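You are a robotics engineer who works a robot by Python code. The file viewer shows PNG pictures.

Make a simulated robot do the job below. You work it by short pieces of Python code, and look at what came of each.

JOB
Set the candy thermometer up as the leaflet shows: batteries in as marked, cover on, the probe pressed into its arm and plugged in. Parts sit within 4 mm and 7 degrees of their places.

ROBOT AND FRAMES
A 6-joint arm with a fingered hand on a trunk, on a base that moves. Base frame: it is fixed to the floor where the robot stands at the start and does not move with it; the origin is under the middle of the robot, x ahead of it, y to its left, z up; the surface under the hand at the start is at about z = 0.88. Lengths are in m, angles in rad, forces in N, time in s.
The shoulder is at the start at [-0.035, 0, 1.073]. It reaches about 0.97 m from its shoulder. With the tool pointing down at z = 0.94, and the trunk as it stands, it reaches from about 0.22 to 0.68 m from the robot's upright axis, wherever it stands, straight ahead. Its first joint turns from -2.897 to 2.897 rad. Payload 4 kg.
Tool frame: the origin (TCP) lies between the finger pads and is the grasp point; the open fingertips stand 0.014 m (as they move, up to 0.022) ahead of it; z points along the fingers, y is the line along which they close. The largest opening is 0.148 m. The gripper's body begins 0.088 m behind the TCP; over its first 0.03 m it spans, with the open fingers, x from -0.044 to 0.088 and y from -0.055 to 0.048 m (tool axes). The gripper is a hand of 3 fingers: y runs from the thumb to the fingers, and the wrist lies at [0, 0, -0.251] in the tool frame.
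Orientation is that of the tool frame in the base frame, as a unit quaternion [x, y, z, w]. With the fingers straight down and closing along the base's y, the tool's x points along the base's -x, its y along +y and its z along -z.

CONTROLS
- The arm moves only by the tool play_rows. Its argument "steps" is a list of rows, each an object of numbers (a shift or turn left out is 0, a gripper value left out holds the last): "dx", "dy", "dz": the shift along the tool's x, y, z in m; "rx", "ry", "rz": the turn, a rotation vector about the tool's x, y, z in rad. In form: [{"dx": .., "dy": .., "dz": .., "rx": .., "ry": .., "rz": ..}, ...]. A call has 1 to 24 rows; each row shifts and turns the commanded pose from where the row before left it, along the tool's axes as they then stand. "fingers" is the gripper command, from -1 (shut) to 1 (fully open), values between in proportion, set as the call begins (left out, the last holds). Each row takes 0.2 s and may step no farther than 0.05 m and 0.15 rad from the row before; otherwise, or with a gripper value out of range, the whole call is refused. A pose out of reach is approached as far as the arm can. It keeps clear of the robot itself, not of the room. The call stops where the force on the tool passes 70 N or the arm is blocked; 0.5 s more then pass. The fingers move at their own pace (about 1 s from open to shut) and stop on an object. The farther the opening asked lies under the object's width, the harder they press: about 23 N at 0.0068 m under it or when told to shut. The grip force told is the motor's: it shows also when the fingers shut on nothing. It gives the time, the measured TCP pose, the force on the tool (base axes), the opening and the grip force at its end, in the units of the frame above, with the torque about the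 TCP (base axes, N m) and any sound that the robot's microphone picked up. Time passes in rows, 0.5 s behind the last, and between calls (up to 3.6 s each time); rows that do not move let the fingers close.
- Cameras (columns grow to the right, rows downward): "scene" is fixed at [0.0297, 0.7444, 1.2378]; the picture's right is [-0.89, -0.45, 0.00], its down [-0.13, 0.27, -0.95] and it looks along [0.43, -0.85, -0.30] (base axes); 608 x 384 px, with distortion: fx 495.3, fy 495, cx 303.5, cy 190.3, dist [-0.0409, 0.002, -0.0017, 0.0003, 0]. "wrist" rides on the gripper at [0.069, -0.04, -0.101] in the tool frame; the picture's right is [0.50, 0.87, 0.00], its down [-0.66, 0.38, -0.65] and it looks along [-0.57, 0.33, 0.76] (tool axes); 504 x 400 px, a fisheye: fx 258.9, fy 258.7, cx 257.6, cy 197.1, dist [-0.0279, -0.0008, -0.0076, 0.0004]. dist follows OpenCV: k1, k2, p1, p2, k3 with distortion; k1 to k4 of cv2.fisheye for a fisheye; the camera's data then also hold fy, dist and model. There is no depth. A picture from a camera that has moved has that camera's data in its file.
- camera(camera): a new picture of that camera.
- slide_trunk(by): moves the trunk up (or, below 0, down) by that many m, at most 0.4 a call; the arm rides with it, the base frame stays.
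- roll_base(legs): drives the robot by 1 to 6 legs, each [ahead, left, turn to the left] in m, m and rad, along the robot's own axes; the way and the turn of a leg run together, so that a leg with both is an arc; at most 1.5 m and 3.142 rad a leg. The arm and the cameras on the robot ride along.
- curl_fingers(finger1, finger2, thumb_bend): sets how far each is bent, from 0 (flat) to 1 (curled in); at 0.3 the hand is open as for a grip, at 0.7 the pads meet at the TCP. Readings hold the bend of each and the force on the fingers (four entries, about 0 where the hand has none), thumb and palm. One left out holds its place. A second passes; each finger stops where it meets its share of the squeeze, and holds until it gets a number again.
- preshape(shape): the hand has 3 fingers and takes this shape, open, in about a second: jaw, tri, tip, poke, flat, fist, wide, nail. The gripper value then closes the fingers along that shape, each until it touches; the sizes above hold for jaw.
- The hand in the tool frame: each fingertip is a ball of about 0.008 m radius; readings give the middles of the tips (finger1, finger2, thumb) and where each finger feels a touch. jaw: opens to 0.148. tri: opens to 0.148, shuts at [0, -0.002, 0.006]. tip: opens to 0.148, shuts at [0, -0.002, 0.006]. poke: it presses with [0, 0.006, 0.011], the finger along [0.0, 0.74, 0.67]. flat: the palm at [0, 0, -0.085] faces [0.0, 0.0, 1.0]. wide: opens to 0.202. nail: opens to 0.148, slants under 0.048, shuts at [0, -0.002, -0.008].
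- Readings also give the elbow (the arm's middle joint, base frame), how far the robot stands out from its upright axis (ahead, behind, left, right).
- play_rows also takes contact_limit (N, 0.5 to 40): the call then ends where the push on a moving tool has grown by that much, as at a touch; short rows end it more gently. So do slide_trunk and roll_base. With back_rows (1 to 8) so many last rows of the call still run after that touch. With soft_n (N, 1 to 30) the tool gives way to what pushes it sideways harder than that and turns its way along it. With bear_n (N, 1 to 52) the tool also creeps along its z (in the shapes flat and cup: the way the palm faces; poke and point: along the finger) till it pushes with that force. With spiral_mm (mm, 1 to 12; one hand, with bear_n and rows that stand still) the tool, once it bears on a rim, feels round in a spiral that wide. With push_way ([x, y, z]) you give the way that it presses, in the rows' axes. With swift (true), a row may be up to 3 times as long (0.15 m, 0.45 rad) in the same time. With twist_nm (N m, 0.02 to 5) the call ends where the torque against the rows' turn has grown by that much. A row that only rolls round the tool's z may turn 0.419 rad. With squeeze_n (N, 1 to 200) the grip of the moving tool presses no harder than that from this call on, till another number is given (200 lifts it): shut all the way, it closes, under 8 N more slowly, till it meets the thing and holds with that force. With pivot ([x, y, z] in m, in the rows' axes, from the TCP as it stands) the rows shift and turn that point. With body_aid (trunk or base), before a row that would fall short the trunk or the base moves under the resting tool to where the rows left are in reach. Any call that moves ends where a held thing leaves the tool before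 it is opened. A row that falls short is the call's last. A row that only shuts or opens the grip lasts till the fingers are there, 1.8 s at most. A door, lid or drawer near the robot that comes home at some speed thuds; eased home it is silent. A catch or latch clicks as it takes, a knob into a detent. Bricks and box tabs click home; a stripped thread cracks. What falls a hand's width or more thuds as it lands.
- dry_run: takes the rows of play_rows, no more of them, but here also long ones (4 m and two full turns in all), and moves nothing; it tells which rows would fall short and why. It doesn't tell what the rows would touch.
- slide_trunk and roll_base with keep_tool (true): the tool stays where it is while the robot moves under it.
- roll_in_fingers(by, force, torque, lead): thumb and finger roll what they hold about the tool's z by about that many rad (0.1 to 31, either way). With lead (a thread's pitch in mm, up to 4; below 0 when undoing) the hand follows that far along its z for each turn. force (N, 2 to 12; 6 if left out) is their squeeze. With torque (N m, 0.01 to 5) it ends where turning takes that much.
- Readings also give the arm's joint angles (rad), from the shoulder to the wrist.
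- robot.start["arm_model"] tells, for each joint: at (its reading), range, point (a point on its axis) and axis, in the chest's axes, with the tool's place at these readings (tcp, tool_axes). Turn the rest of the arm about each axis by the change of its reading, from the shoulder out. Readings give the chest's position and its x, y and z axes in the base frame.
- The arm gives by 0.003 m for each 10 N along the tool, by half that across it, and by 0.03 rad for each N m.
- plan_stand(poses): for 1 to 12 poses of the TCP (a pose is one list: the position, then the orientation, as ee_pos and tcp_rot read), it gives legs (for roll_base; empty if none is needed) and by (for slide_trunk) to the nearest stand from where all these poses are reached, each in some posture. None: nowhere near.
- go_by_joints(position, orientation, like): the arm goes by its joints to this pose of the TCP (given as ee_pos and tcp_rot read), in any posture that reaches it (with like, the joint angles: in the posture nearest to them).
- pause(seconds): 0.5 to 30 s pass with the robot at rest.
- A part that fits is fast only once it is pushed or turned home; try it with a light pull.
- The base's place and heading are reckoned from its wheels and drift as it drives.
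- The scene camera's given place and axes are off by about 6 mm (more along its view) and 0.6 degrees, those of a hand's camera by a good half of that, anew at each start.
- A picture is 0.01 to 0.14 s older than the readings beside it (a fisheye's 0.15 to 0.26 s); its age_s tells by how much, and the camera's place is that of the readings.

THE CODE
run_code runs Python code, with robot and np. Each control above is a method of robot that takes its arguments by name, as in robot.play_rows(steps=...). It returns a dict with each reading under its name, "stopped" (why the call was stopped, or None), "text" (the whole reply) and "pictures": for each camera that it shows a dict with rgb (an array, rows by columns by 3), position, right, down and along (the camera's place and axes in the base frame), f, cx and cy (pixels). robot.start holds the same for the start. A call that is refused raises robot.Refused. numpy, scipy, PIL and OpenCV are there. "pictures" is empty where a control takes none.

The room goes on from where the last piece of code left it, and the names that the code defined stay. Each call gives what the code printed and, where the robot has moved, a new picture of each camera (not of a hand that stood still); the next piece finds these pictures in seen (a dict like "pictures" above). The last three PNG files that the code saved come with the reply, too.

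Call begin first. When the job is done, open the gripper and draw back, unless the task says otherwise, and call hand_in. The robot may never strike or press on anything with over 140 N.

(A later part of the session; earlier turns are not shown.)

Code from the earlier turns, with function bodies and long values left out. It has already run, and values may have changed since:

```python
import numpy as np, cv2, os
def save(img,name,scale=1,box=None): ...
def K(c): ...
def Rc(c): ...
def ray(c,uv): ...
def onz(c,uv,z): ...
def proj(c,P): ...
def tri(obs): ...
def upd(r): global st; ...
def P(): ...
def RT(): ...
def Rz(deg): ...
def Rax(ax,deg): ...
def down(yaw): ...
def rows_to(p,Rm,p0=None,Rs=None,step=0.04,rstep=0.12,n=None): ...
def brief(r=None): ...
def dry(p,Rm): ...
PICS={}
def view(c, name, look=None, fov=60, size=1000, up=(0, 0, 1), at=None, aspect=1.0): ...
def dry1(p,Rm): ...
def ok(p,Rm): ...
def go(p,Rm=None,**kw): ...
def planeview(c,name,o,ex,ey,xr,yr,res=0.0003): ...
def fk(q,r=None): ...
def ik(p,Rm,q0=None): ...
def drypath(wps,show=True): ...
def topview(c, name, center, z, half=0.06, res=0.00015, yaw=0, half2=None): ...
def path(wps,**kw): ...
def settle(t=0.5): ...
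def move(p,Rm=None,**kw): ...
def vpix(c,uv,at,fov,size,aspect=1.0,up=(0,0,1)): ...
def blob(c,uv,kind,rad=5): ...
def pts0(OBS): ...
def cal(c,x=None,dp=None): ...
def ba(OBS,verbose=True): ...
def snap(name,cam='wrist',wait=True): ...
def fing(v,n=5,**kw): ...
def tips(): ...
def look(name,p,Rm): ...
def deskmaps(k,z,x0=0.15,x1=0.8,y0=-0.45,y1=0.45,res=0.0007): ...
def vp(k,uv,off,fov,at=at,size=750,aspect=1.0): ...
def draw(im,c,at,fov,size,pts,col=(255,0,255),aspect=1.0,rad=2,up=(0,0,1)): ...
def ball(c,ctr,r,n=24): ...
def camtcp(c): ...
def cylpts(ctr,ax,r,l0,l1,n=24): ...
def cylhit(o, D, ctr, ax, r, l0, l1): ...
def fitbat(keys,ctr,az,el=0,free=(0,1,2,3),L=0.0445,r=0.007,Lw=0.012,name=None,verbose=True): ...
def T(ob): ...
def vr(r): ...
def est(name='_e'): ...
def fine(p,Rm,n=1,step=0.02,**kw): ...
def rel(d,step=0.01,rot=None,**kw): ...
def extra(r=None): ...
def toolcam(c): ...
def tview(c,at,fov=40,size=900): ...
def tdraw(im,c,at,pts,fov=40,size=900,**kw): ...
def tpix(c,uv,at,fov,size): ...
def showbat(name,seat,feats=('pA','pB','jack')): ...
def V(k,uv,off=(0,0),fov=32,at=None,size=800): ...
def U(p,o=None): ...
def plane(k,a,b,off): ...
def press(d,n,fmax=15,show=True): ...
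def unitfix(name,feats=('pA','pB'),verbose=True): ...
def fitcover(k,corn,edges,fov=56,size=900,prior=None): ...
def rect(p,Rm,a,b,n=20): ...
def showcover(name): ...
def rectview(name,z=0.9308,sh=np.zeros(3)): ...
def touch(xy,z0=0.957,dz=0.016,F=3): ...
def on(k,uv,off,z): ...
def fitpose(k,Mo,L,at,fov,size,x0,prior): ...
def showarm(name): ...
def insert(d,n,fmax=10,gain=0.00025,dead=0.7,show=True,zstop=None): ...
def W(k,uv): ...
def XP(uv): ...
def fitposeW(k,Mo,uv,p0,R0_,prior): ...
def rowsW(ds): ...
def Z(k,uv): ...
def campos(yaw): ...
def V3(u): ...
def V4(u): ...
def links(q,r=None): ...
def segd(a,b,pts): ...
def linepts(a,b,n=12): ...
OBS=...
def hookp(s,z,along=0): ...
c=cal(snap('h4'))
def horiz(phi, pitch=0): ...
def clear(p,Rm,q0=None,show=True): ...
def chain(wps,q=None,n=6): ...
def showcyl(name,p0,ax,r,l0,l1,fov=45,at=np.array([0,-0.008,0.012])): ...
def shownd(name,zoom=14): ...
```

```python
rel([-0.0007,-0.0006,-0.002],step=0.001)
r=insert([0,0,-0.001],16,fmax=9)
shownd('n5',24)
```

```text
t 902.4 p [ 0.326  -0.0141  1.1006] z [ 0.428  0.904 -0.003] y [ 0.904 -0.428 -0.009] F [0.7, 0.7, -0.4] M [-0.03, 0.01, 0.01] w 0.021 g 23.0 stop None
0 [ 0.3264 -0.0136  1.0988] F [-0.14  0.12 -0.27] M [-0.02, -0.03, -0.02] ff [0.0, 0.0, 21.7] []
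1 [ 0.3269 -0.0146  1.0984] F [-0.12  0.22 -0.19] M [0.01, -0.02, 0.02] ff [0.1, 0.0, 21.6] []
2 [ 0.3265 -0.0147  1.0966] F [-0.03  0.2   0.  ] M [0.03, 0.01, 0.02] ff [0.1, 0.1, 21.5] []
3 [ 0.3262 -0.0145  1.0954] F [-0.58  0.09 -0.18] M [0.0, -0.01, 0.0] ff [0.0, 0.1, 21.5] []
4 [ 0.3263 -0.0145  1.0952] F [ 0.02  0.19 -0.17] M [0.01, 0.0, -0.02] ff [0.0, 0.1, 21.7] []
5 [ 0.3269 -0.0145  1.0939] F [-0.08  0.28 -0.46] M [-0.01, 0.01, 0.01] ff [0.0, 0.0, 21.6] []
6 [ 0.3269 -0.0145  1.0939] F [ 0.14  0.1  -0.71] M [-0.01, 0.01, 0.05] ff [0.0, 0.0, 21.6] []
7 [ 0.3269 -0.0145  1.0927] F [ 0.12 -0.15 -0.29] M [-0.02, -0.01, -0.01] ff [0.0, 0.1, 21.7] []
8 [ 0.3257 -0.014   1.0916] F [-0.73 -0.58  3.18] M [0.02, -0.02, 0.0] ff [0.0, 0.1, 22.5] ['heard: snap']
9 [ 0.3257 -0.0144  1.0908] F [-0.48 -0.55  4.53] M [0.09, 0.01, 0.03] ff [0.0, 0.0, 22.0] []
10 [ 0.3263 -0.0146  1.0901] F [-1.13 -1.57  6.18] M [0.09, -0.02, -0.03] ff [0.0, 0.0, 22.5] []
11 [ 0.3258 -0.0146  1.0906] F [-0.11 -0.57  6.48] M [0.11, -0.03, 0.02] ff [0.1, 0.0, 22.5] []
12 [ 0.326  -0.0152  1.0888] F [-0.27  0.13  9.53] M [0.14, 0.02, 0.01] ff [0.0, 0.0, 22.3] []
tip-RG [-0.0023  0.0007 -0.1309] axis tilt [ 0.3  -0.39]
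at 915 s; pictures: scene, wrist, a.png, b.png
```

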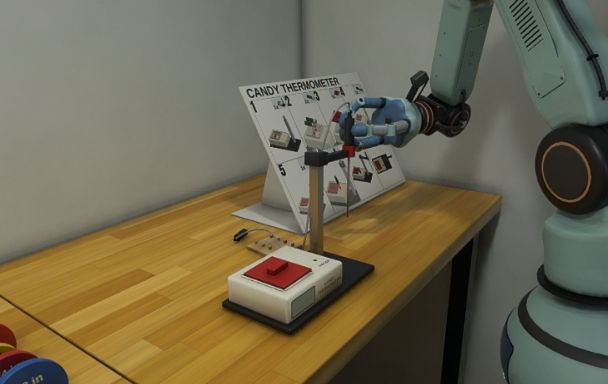

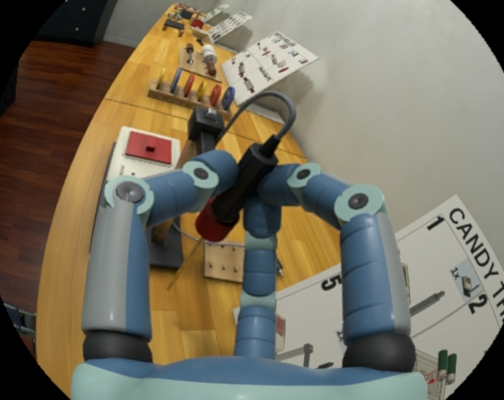

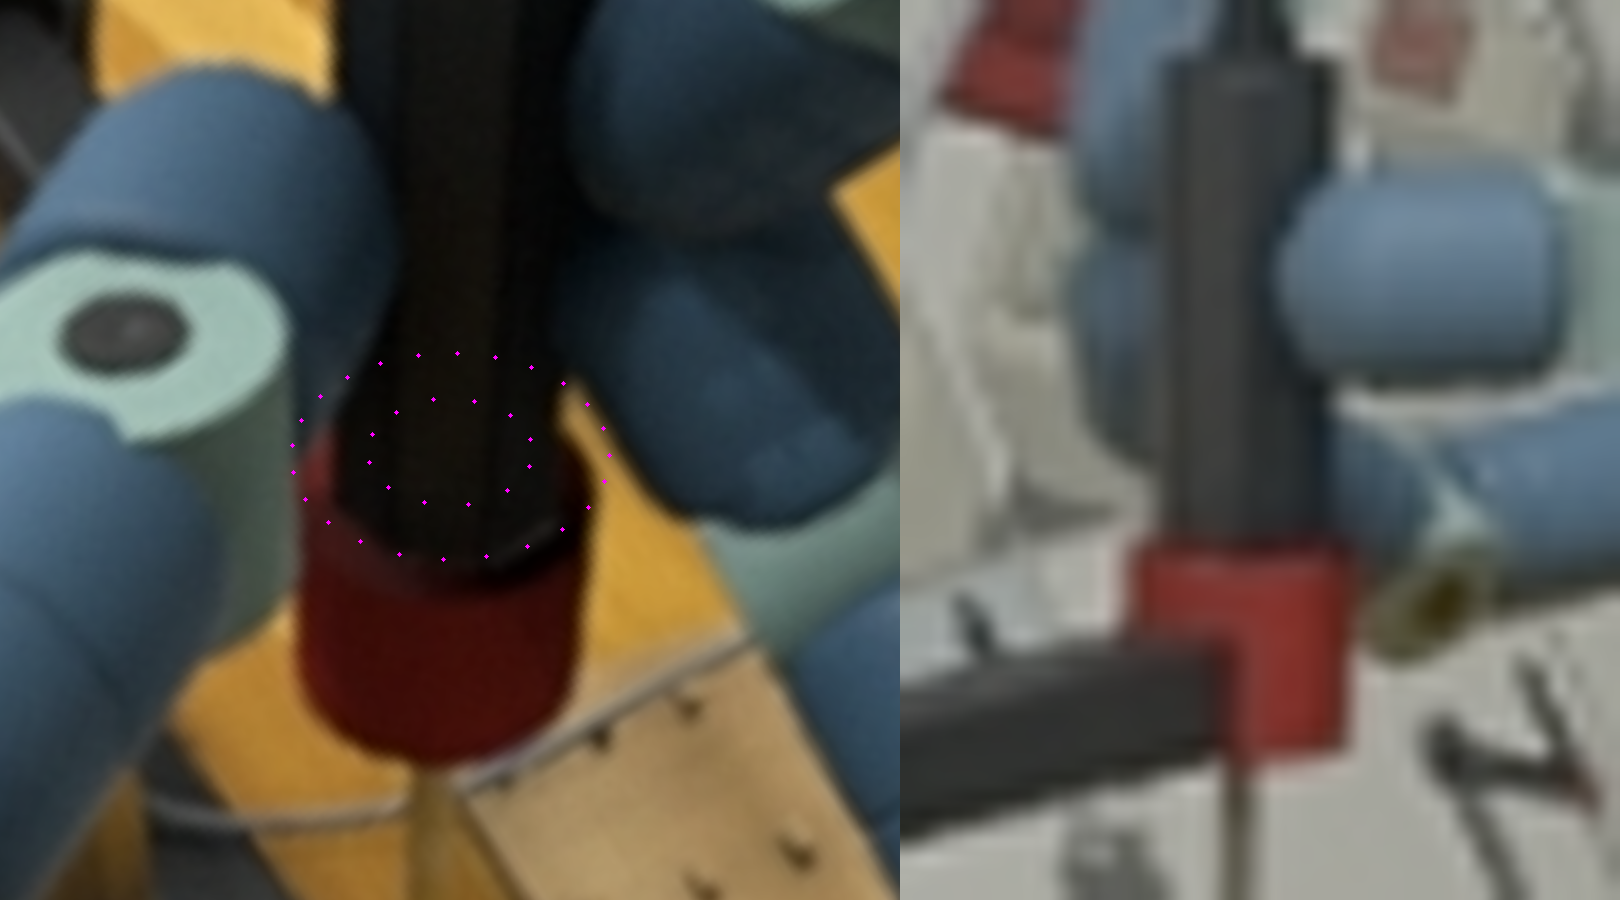

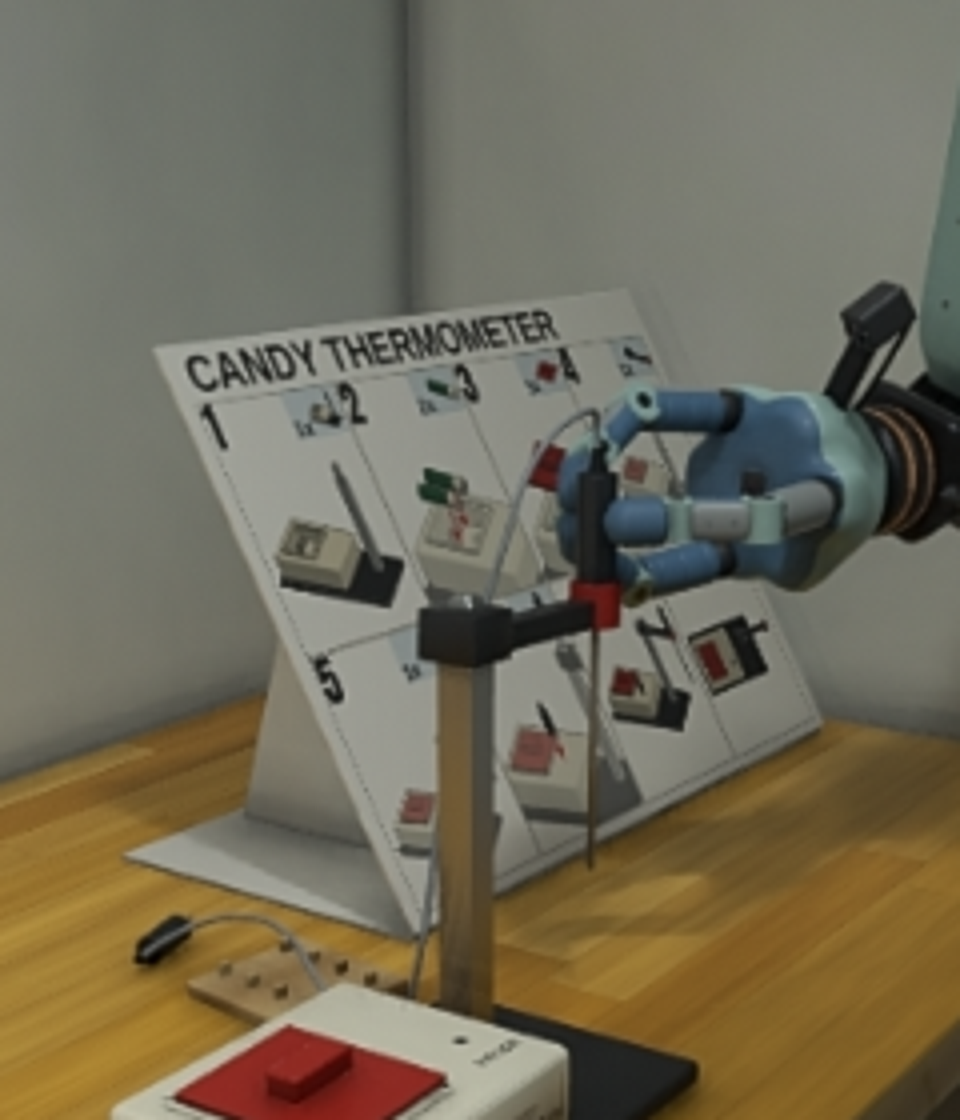

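```python
for i in range(8):
    r=insert([0,0,0.001],1)
    if r['mean force'][2]<0.5: break
r=fing(vr(0.03),6);tips();brief()
shownd('n6',24)
```

```text
0 [ 0.3255 -0.0143  1.0902] F [-0.46 -2.28  7.22] M [0.07, 0.01, -0.02] ff [0.1, 0.0, 22.3] []
0 [ 0.3259 -0.0144  1.0905] F [-0.88 -1.24  5.28] M [0.03, 0.01, 0.0] ff [0.0, 0.0, 22.6] []
0 [ 0.3265 -0.0148  1.0913] F [-1.1  -0.65  3.12] M [0.06, 0.05, 0.05] ff [0.0, 0.0, 22.7] []
0 [ 0.3262 -0.0151  1.0918] F [-0.61 -0.63  1.99] M [0.07, -0.03, 0.01] ff [0.0, 0.0, 22.4] []
0 [ 0.3253 -0.0141  1.0911] F [-0.53 -1.67  1.7 ] M [0.03, 0.0, 0.0] ff [0.0, 0.0, 21.9] []
0 [ 0.3253 -0.0129  1.0933] F [-0.84 -2.06  0.38] M [-0.06, 0.01, -0.04] ff [0.0, 0.0, 22.0] []
w 0.0434 bend [0.58, 0.58, 0.58] tips [[0.0259, 0.0146, 0.0064], [-0.0251, 0.015, 0.0056], [0.0006, -0.0299, 0.0059]] ff [0.1, 0.1, 0.1, 0.0, 0.1, 0.0] g 0.1
t 922.1 p [ 0.3266 -0.0138  1.0929] z [ 0.427  0.904 -0.004] y [ 0.904 -0.427 -0.007] F [0.9, 0.6, -0.3] M [-0.04, -0.03, 0.03] w 0.0434 g 0.1 stop None
tip-RG [-0.0023  0.0021 -0.1262] axis tilt [ 0.5  -0.05]
at 923 s; pictures: scene, wrist, a.png, b.png
```

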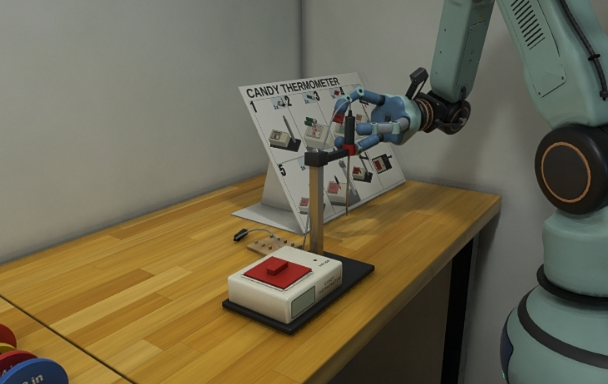

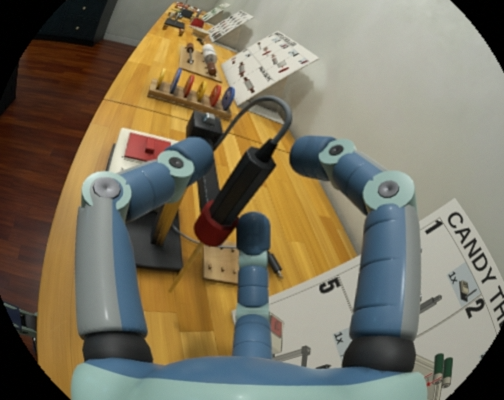

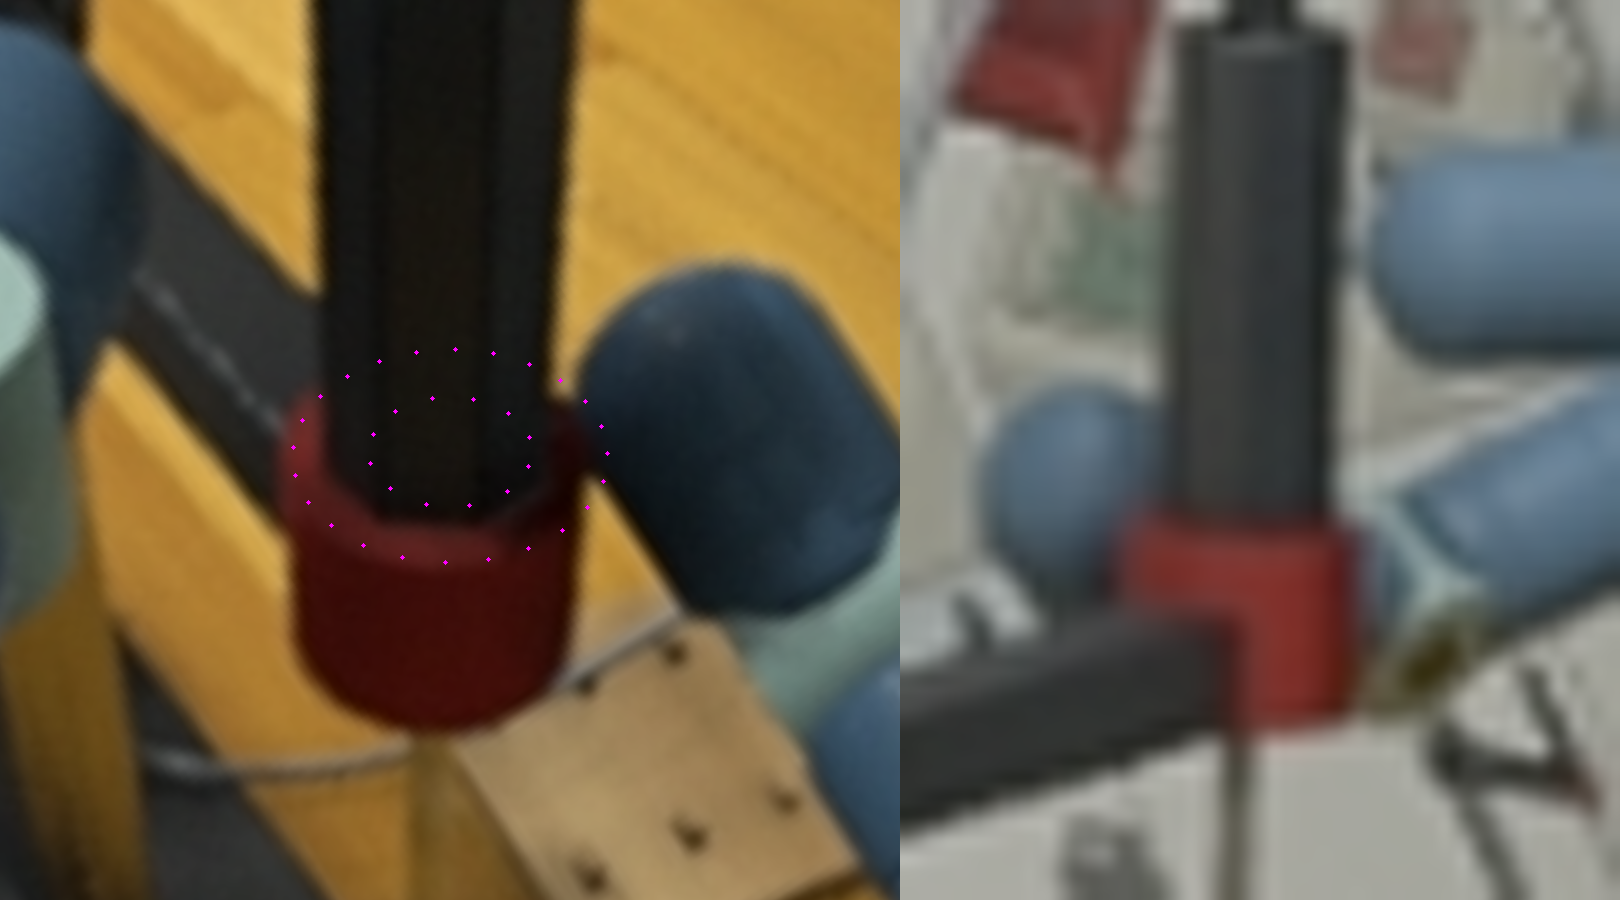

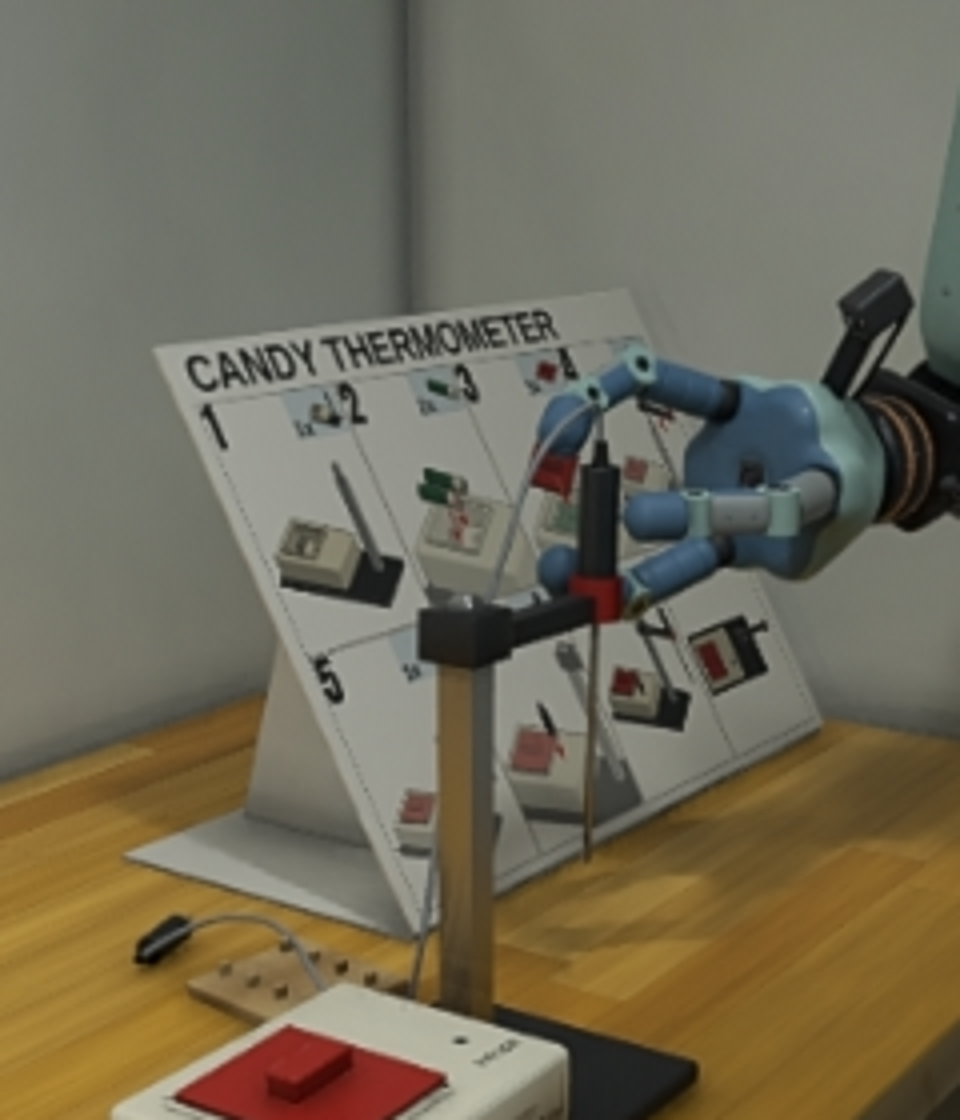

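```python
r=fing(vr(0.045),5)
rel(-0.06*RT()[:,2]+np.array([0,0,0.005]),step=0.006,contact_limit=3);settle()
s_=snap('sg','scene');save(s_['rgb'],'a.png',6,(220,90,400,260))
OBS['stand']=np.r_[OBS['stand'],linepts([0.325,-0.005,0.94],[0.325,-0.005,1.15])]
p=P();W=[([p[0],p[1],1.22],horiz(65)),([0.40,0.04,1.24],horiz(65,45)),([0.48,0.14,1.19],down(-110)),([0.53,0.15,1.05],down(-100))]
chain(W);print(drypath(W))
```

```text
t 927.1 p [ 0.3003 -0.0694  1.0983] z [ 0.43   0.903 -0.005] y [ 0.903 -0.43  -0.008] F [-0.2, -0.3, 0.0] M [-0.02, 0.0, -0.02] w 0.0733 g 0.0 stop None
[ 0.3  -0.07  1.22] q [ 0.98  0.08 -0.    2.17  1.26  2.04 -0.88] err 0.0 elbow [ 0.06 -0.05  1.43] {'stand': [0.327, 0.341, 0.312, 0.183], 'leaf': [0.49, 0.474, 0.304, 0.275]}
[0.4  0.04 1.24] q [ 0.39 -0.17  0.    1.78  0.86  1.4  -0.11] err 0.0 elbow [0.   0.01 1.45] {'stand': [0.35, 0.379, 0.291, 0.168], 'leaf': [0.49, 0.543, 0.345, 0.253]}
[0.48 0.14 1.19] q [-0.3   0.26  0.    1.14 -0.05  1.58  0.65] err 0.0 elbow [0.15 0.04 1.4 ] {'stand': [0.277, 0.301, 0.303, 0.254], 'leaf': [0.488, 0.439, 0.358, 0.25]}
[0.53 0.15 1.05] q [-0.28  0.43  0.    1.26 -0.05  1.29  0.46] err 0.0 elbow [0.2  0.05 1.36] {'stand': [0.234, 0.234, 0.231, 0.213], 'leaf': [0.432, 0.357, 0.253, 0.198]}
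8 would fall short: row 2 (row 2: joint 5 at its end (1 is at the shoulder); short by 0.019 m and 0.0 rad; another posture of the arm reaches the last pose; with body_aid the robot looks for a place from which the rows are in reach)
False
at 928 s; pictures: scene, wrist, a.png
```

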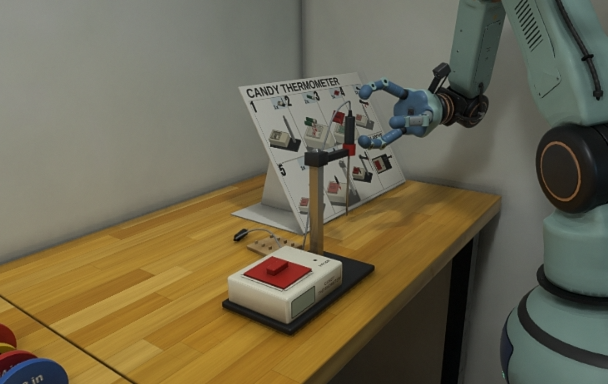

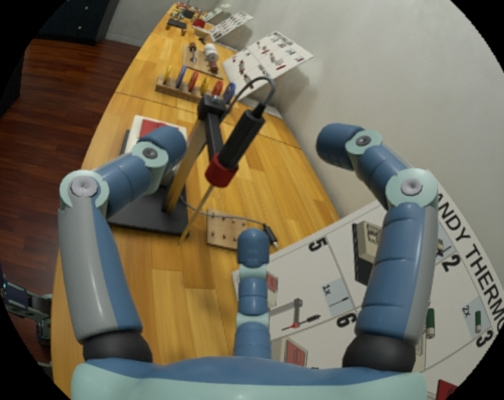

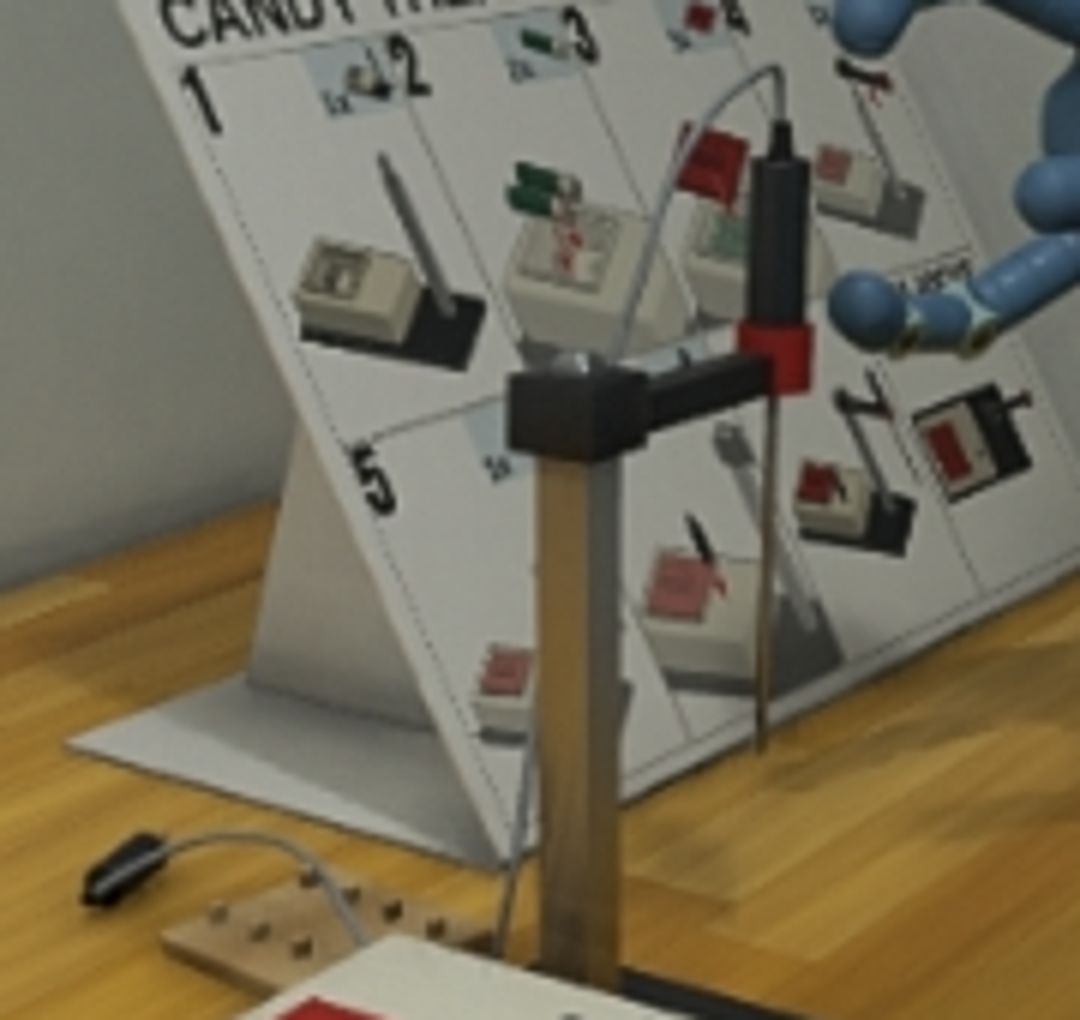

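```python
W=[([0.302,-0.07,1.17],horiz(62,5)),([0.305,-0.07,1.24],horiz(60,25)),([0.40,0.04,1.25],horiz(65,50)),([0.49,0.14,1.19],down(-110)),([0.53,0.15,1.03],down(-100))]
path(W,step=0.025)
r=fing(1,5)
c=cal(snap('z1'))
save(topview(c,None,[0.45,0.06],0.887,half=0.12,res=0.0002,yaw=0,half2=0.12),'a.png')
save(c['rgb'],'b.png',3)
```

```text
8 would fall short: row 4, 5, 6, 7, 8 (row 4: the arm would meet the robot's body; short by 0.075 m and 0.209 rad; another posture of the arm reaches the last pose; with body_aid the robot looks for a place from which the rows are in reach)
Traceback (most recent call last):
  File "code131", line 2, in <module>
    path(W,step=0.025)
    ~~~~^^^^^^^^^^^^^^
  File "code11", line 4, in path
    drypath(wps); raise RuntimeError('path not reachable')
                  ^^^^^^^^^^^^^^^^^^^^^^^^^^^^^^^^^^^^^^^^
RuntimeError: path not reachable
at 928 s; pictures: scene, wrist
```

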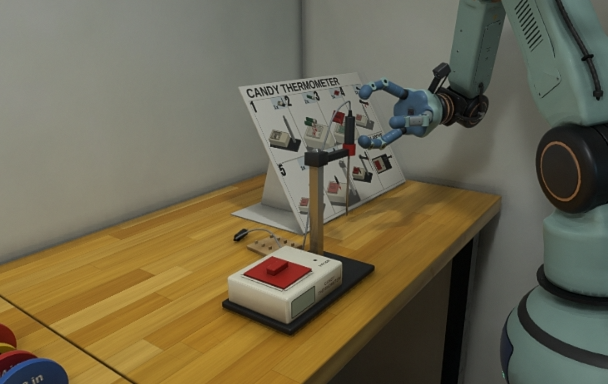

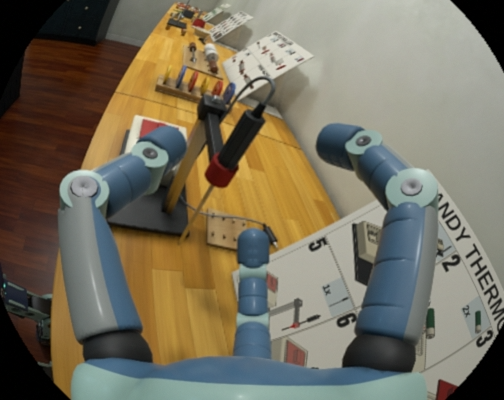

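```python
W=[([0.335,-0.08,1.17],horiz(65,3)),([0.375,-0.06,1.235],horiz(65,8)),([0.44,0.08,1.235],horiz(67,28)),([0.46,0.12,1.21],horiz(70,55)),([0.51,0.17,1.16],down(-110)),([0.53,0.15,1.03],down(-100))]
chain(W)
path(W,step=0.025)
r=fing(1,5)
c=cal(snap('z1'))
save(topview(c,None,[0.45,0.06],0.887,half=0.12,res=0.0002,yaw=0,half2=0.12),'a.png')
save(c['rgb'],'b.png',3)
```

```text
[ 0.335 -0.08   1.17 ] q [ 0.9   0.2   0.    2.12  1.26  1.92 -0.95] err 0.0 elbow [ 0.09 -0.09  1.42] {'stand': [0.313, 0.318, 0.296, 0.17], 'leaf': [0.49, 0.43, 0.255, 0.222]}
[ 0.375 -0.06   1.235] q [ 0.82  0.08 -0.    1.97  1.34  1.86 -0.68] err 0.0 elbow [ 0.07 -0.05  1.43] {'stand': [0.323, 0.332, 0.297, 0.176], 'leaf': [0.49, 0.461, 0.263, 0.225]}
[0.44  0.08  1.235] q [ 0.36 -0.07 -0.    1.85  1.18  1.38 -0.32] err 0.0 elbow [ 0.04 -0.    1.44] {'stand': [0.338, 0.339, 0.237, 0.155], 'leaf': [0.49, 0.497, 0.277, 0.212]}
[0.46 0.12 1.21] q [ 0.04 -0.    0.    1.58  0.62  1.26  0.16] err 0.0 elbow [ 0.06 -0.    1.44] {'stand': [0.327, 0.338, 0.276, 0.196], 'leaf': [0.49, 0.491, 0.31, 0.221]}
[0.51 0.17 1.16] q [-0.34  0.38  0.    1.04 -0.06  1.57  0.68] err 0.0 elbow [0.18 0.06 1.37] {'stand': [0.251, 0.271, 0.282, 0.263], 'leaf': [0.455, 0.406, 0.346, 0.251]}
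[0.53 0.15 1.03] q [-0.28  0.45  0.    1.3  -0.05  1.24  0.47] err 0.0 elbow [0.2  0.05 1.36] {'stand': [0.231, 0.227, 0.222, 0.207], 'leaf': [0.428, 0.35, 0.241, 0.196]}
t 939.9 p [0.5285 0.1528 1.0309] z [-0.001  0.004 -1.   ] y [ 0.985 -0.173 -0.002] F [-1.4, -0.1, -0.1] M [0.02, 0.0, -0.02] w 0.0734 g 0.0 stop None
at 942 s; pictures: scene, wrist, a.png, b.png
```

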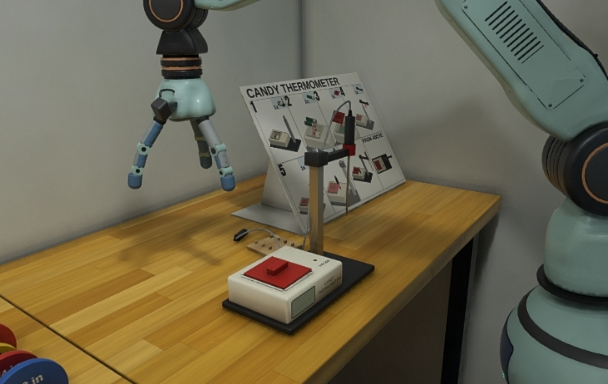

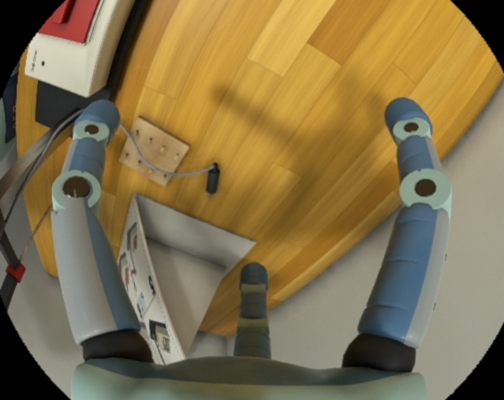

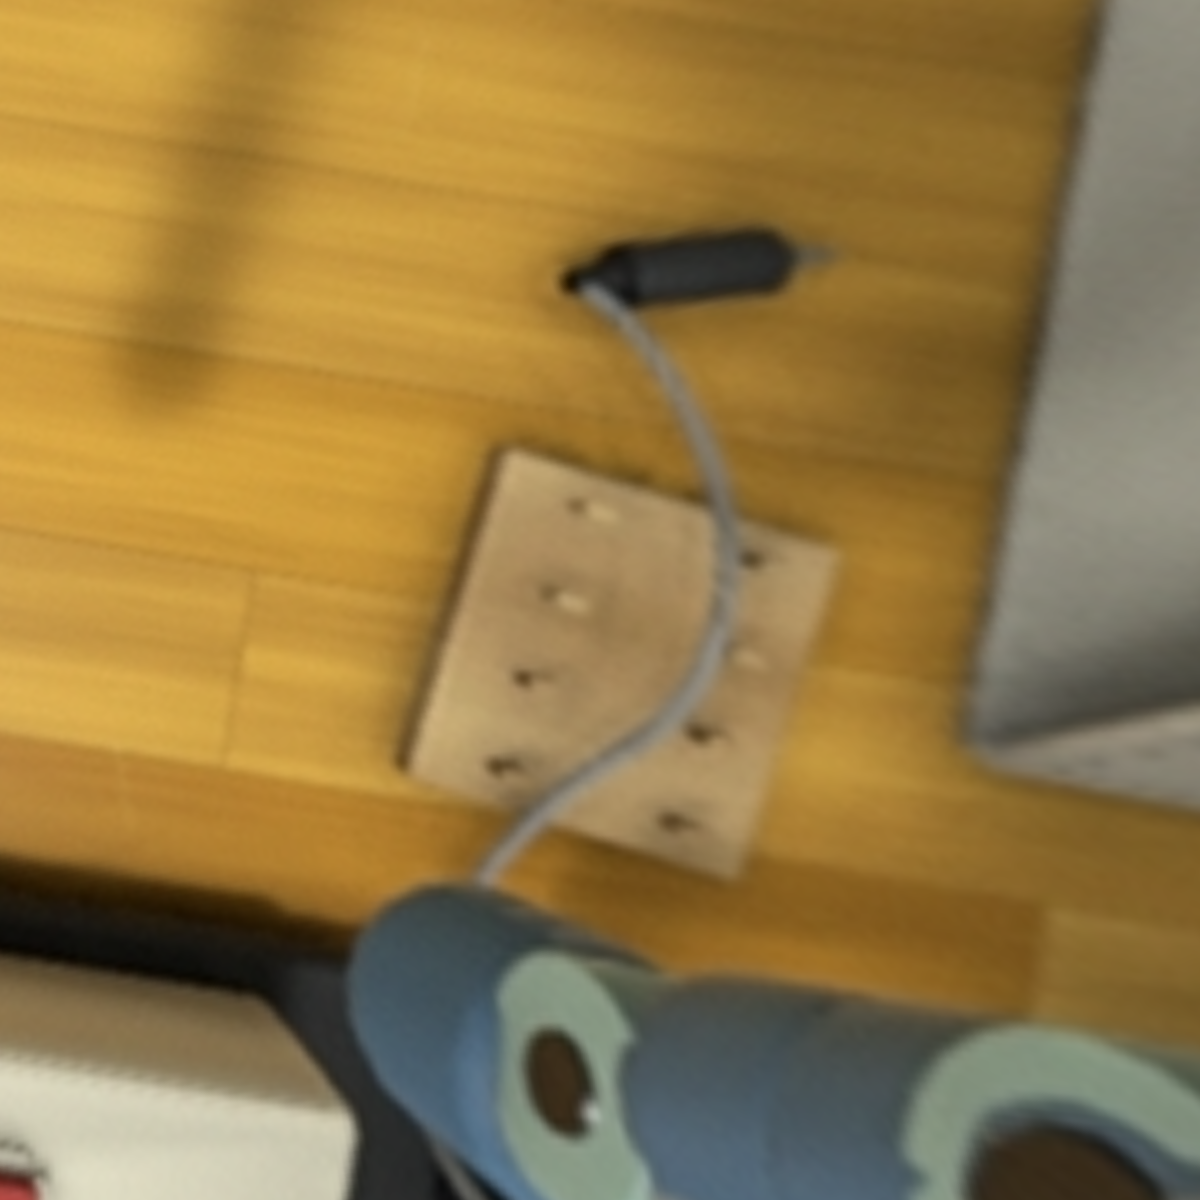

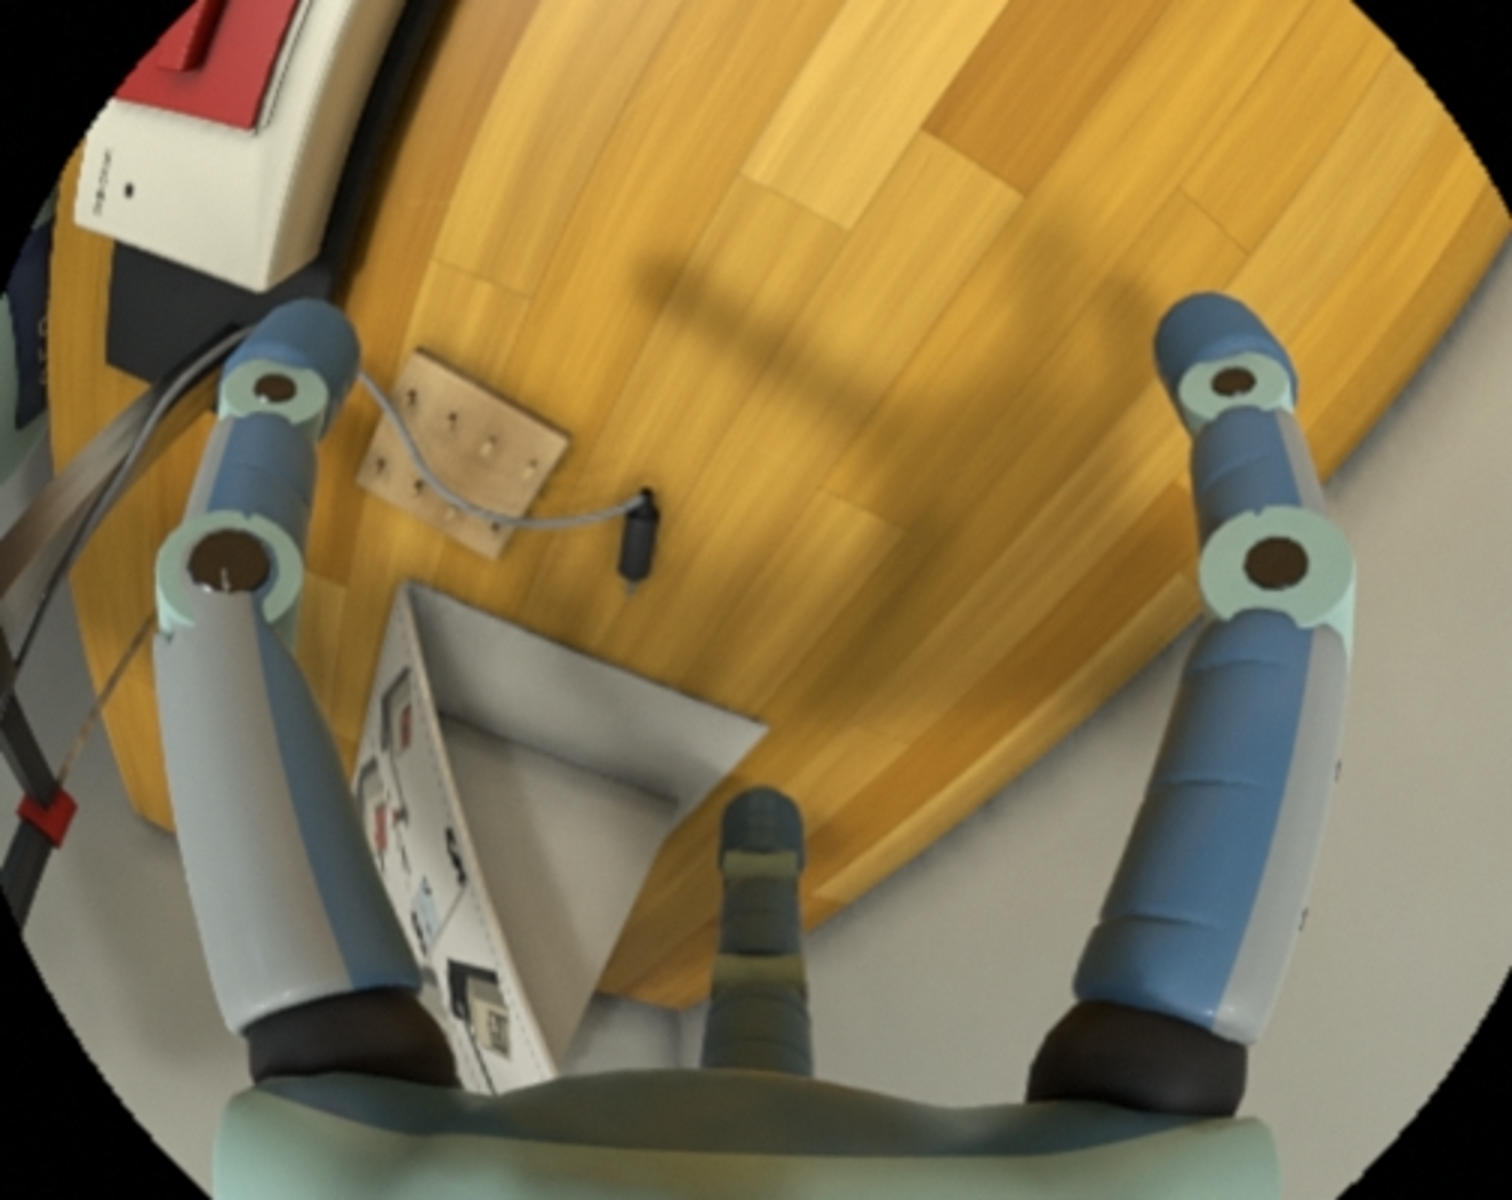

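```python
PL=np.array([0.505,0.05,0.895])
r=fing(vr(0.07),4)
look('z2',[0.52,0.10,0.96],down(-110))
look('z3',[0.52,0.09,0.96],down(-170))
look('z4',[0.54,0.08,0.96],down(-55))
ims=[view(cal(PICS[k]),None,at=PL,fov=40,size=900) for k in ('z2','z3','z4')]
save(np.hstack(ims[:2]),'a.png')
s_=snap('sg','scene');sv=view(s_,None,at=PL,fov=12,size=900)
save(np.hstack([ims[2],sv]),'b.png')
```

```text
t 945.7 p [0.5225 0.1013 0.9613] z [ 0.  0. -1.] y [ 0.938 -0.345  0.   ] F [0.0, -0.2, 0.3] M [-0.01, -0.01, 0.04] w 0.122 g 0.1 stop None
t 948.4 p [0.5181 0.0884 0.9577] z [ 0.002 -0.002 -1.   ] y [ 0.175 -0.985  0.002] F [0.3, -0.1, 0.9] M [-0.01, 0.01, -0.04] w 0.122 g 0.0 stop None
t 952.8 p [0.5396 0.0789 0.9586] z [-0.002 -0.004 -1.   ] y [ 0.818  0.575 -0.004] F [-0.7, 0.6, -0.2] M [0.01, 0.03, 0.01] w 0.122 g 0.0 stop None
at 953 s; pictures: scene, wrist, a.png, b.png
```

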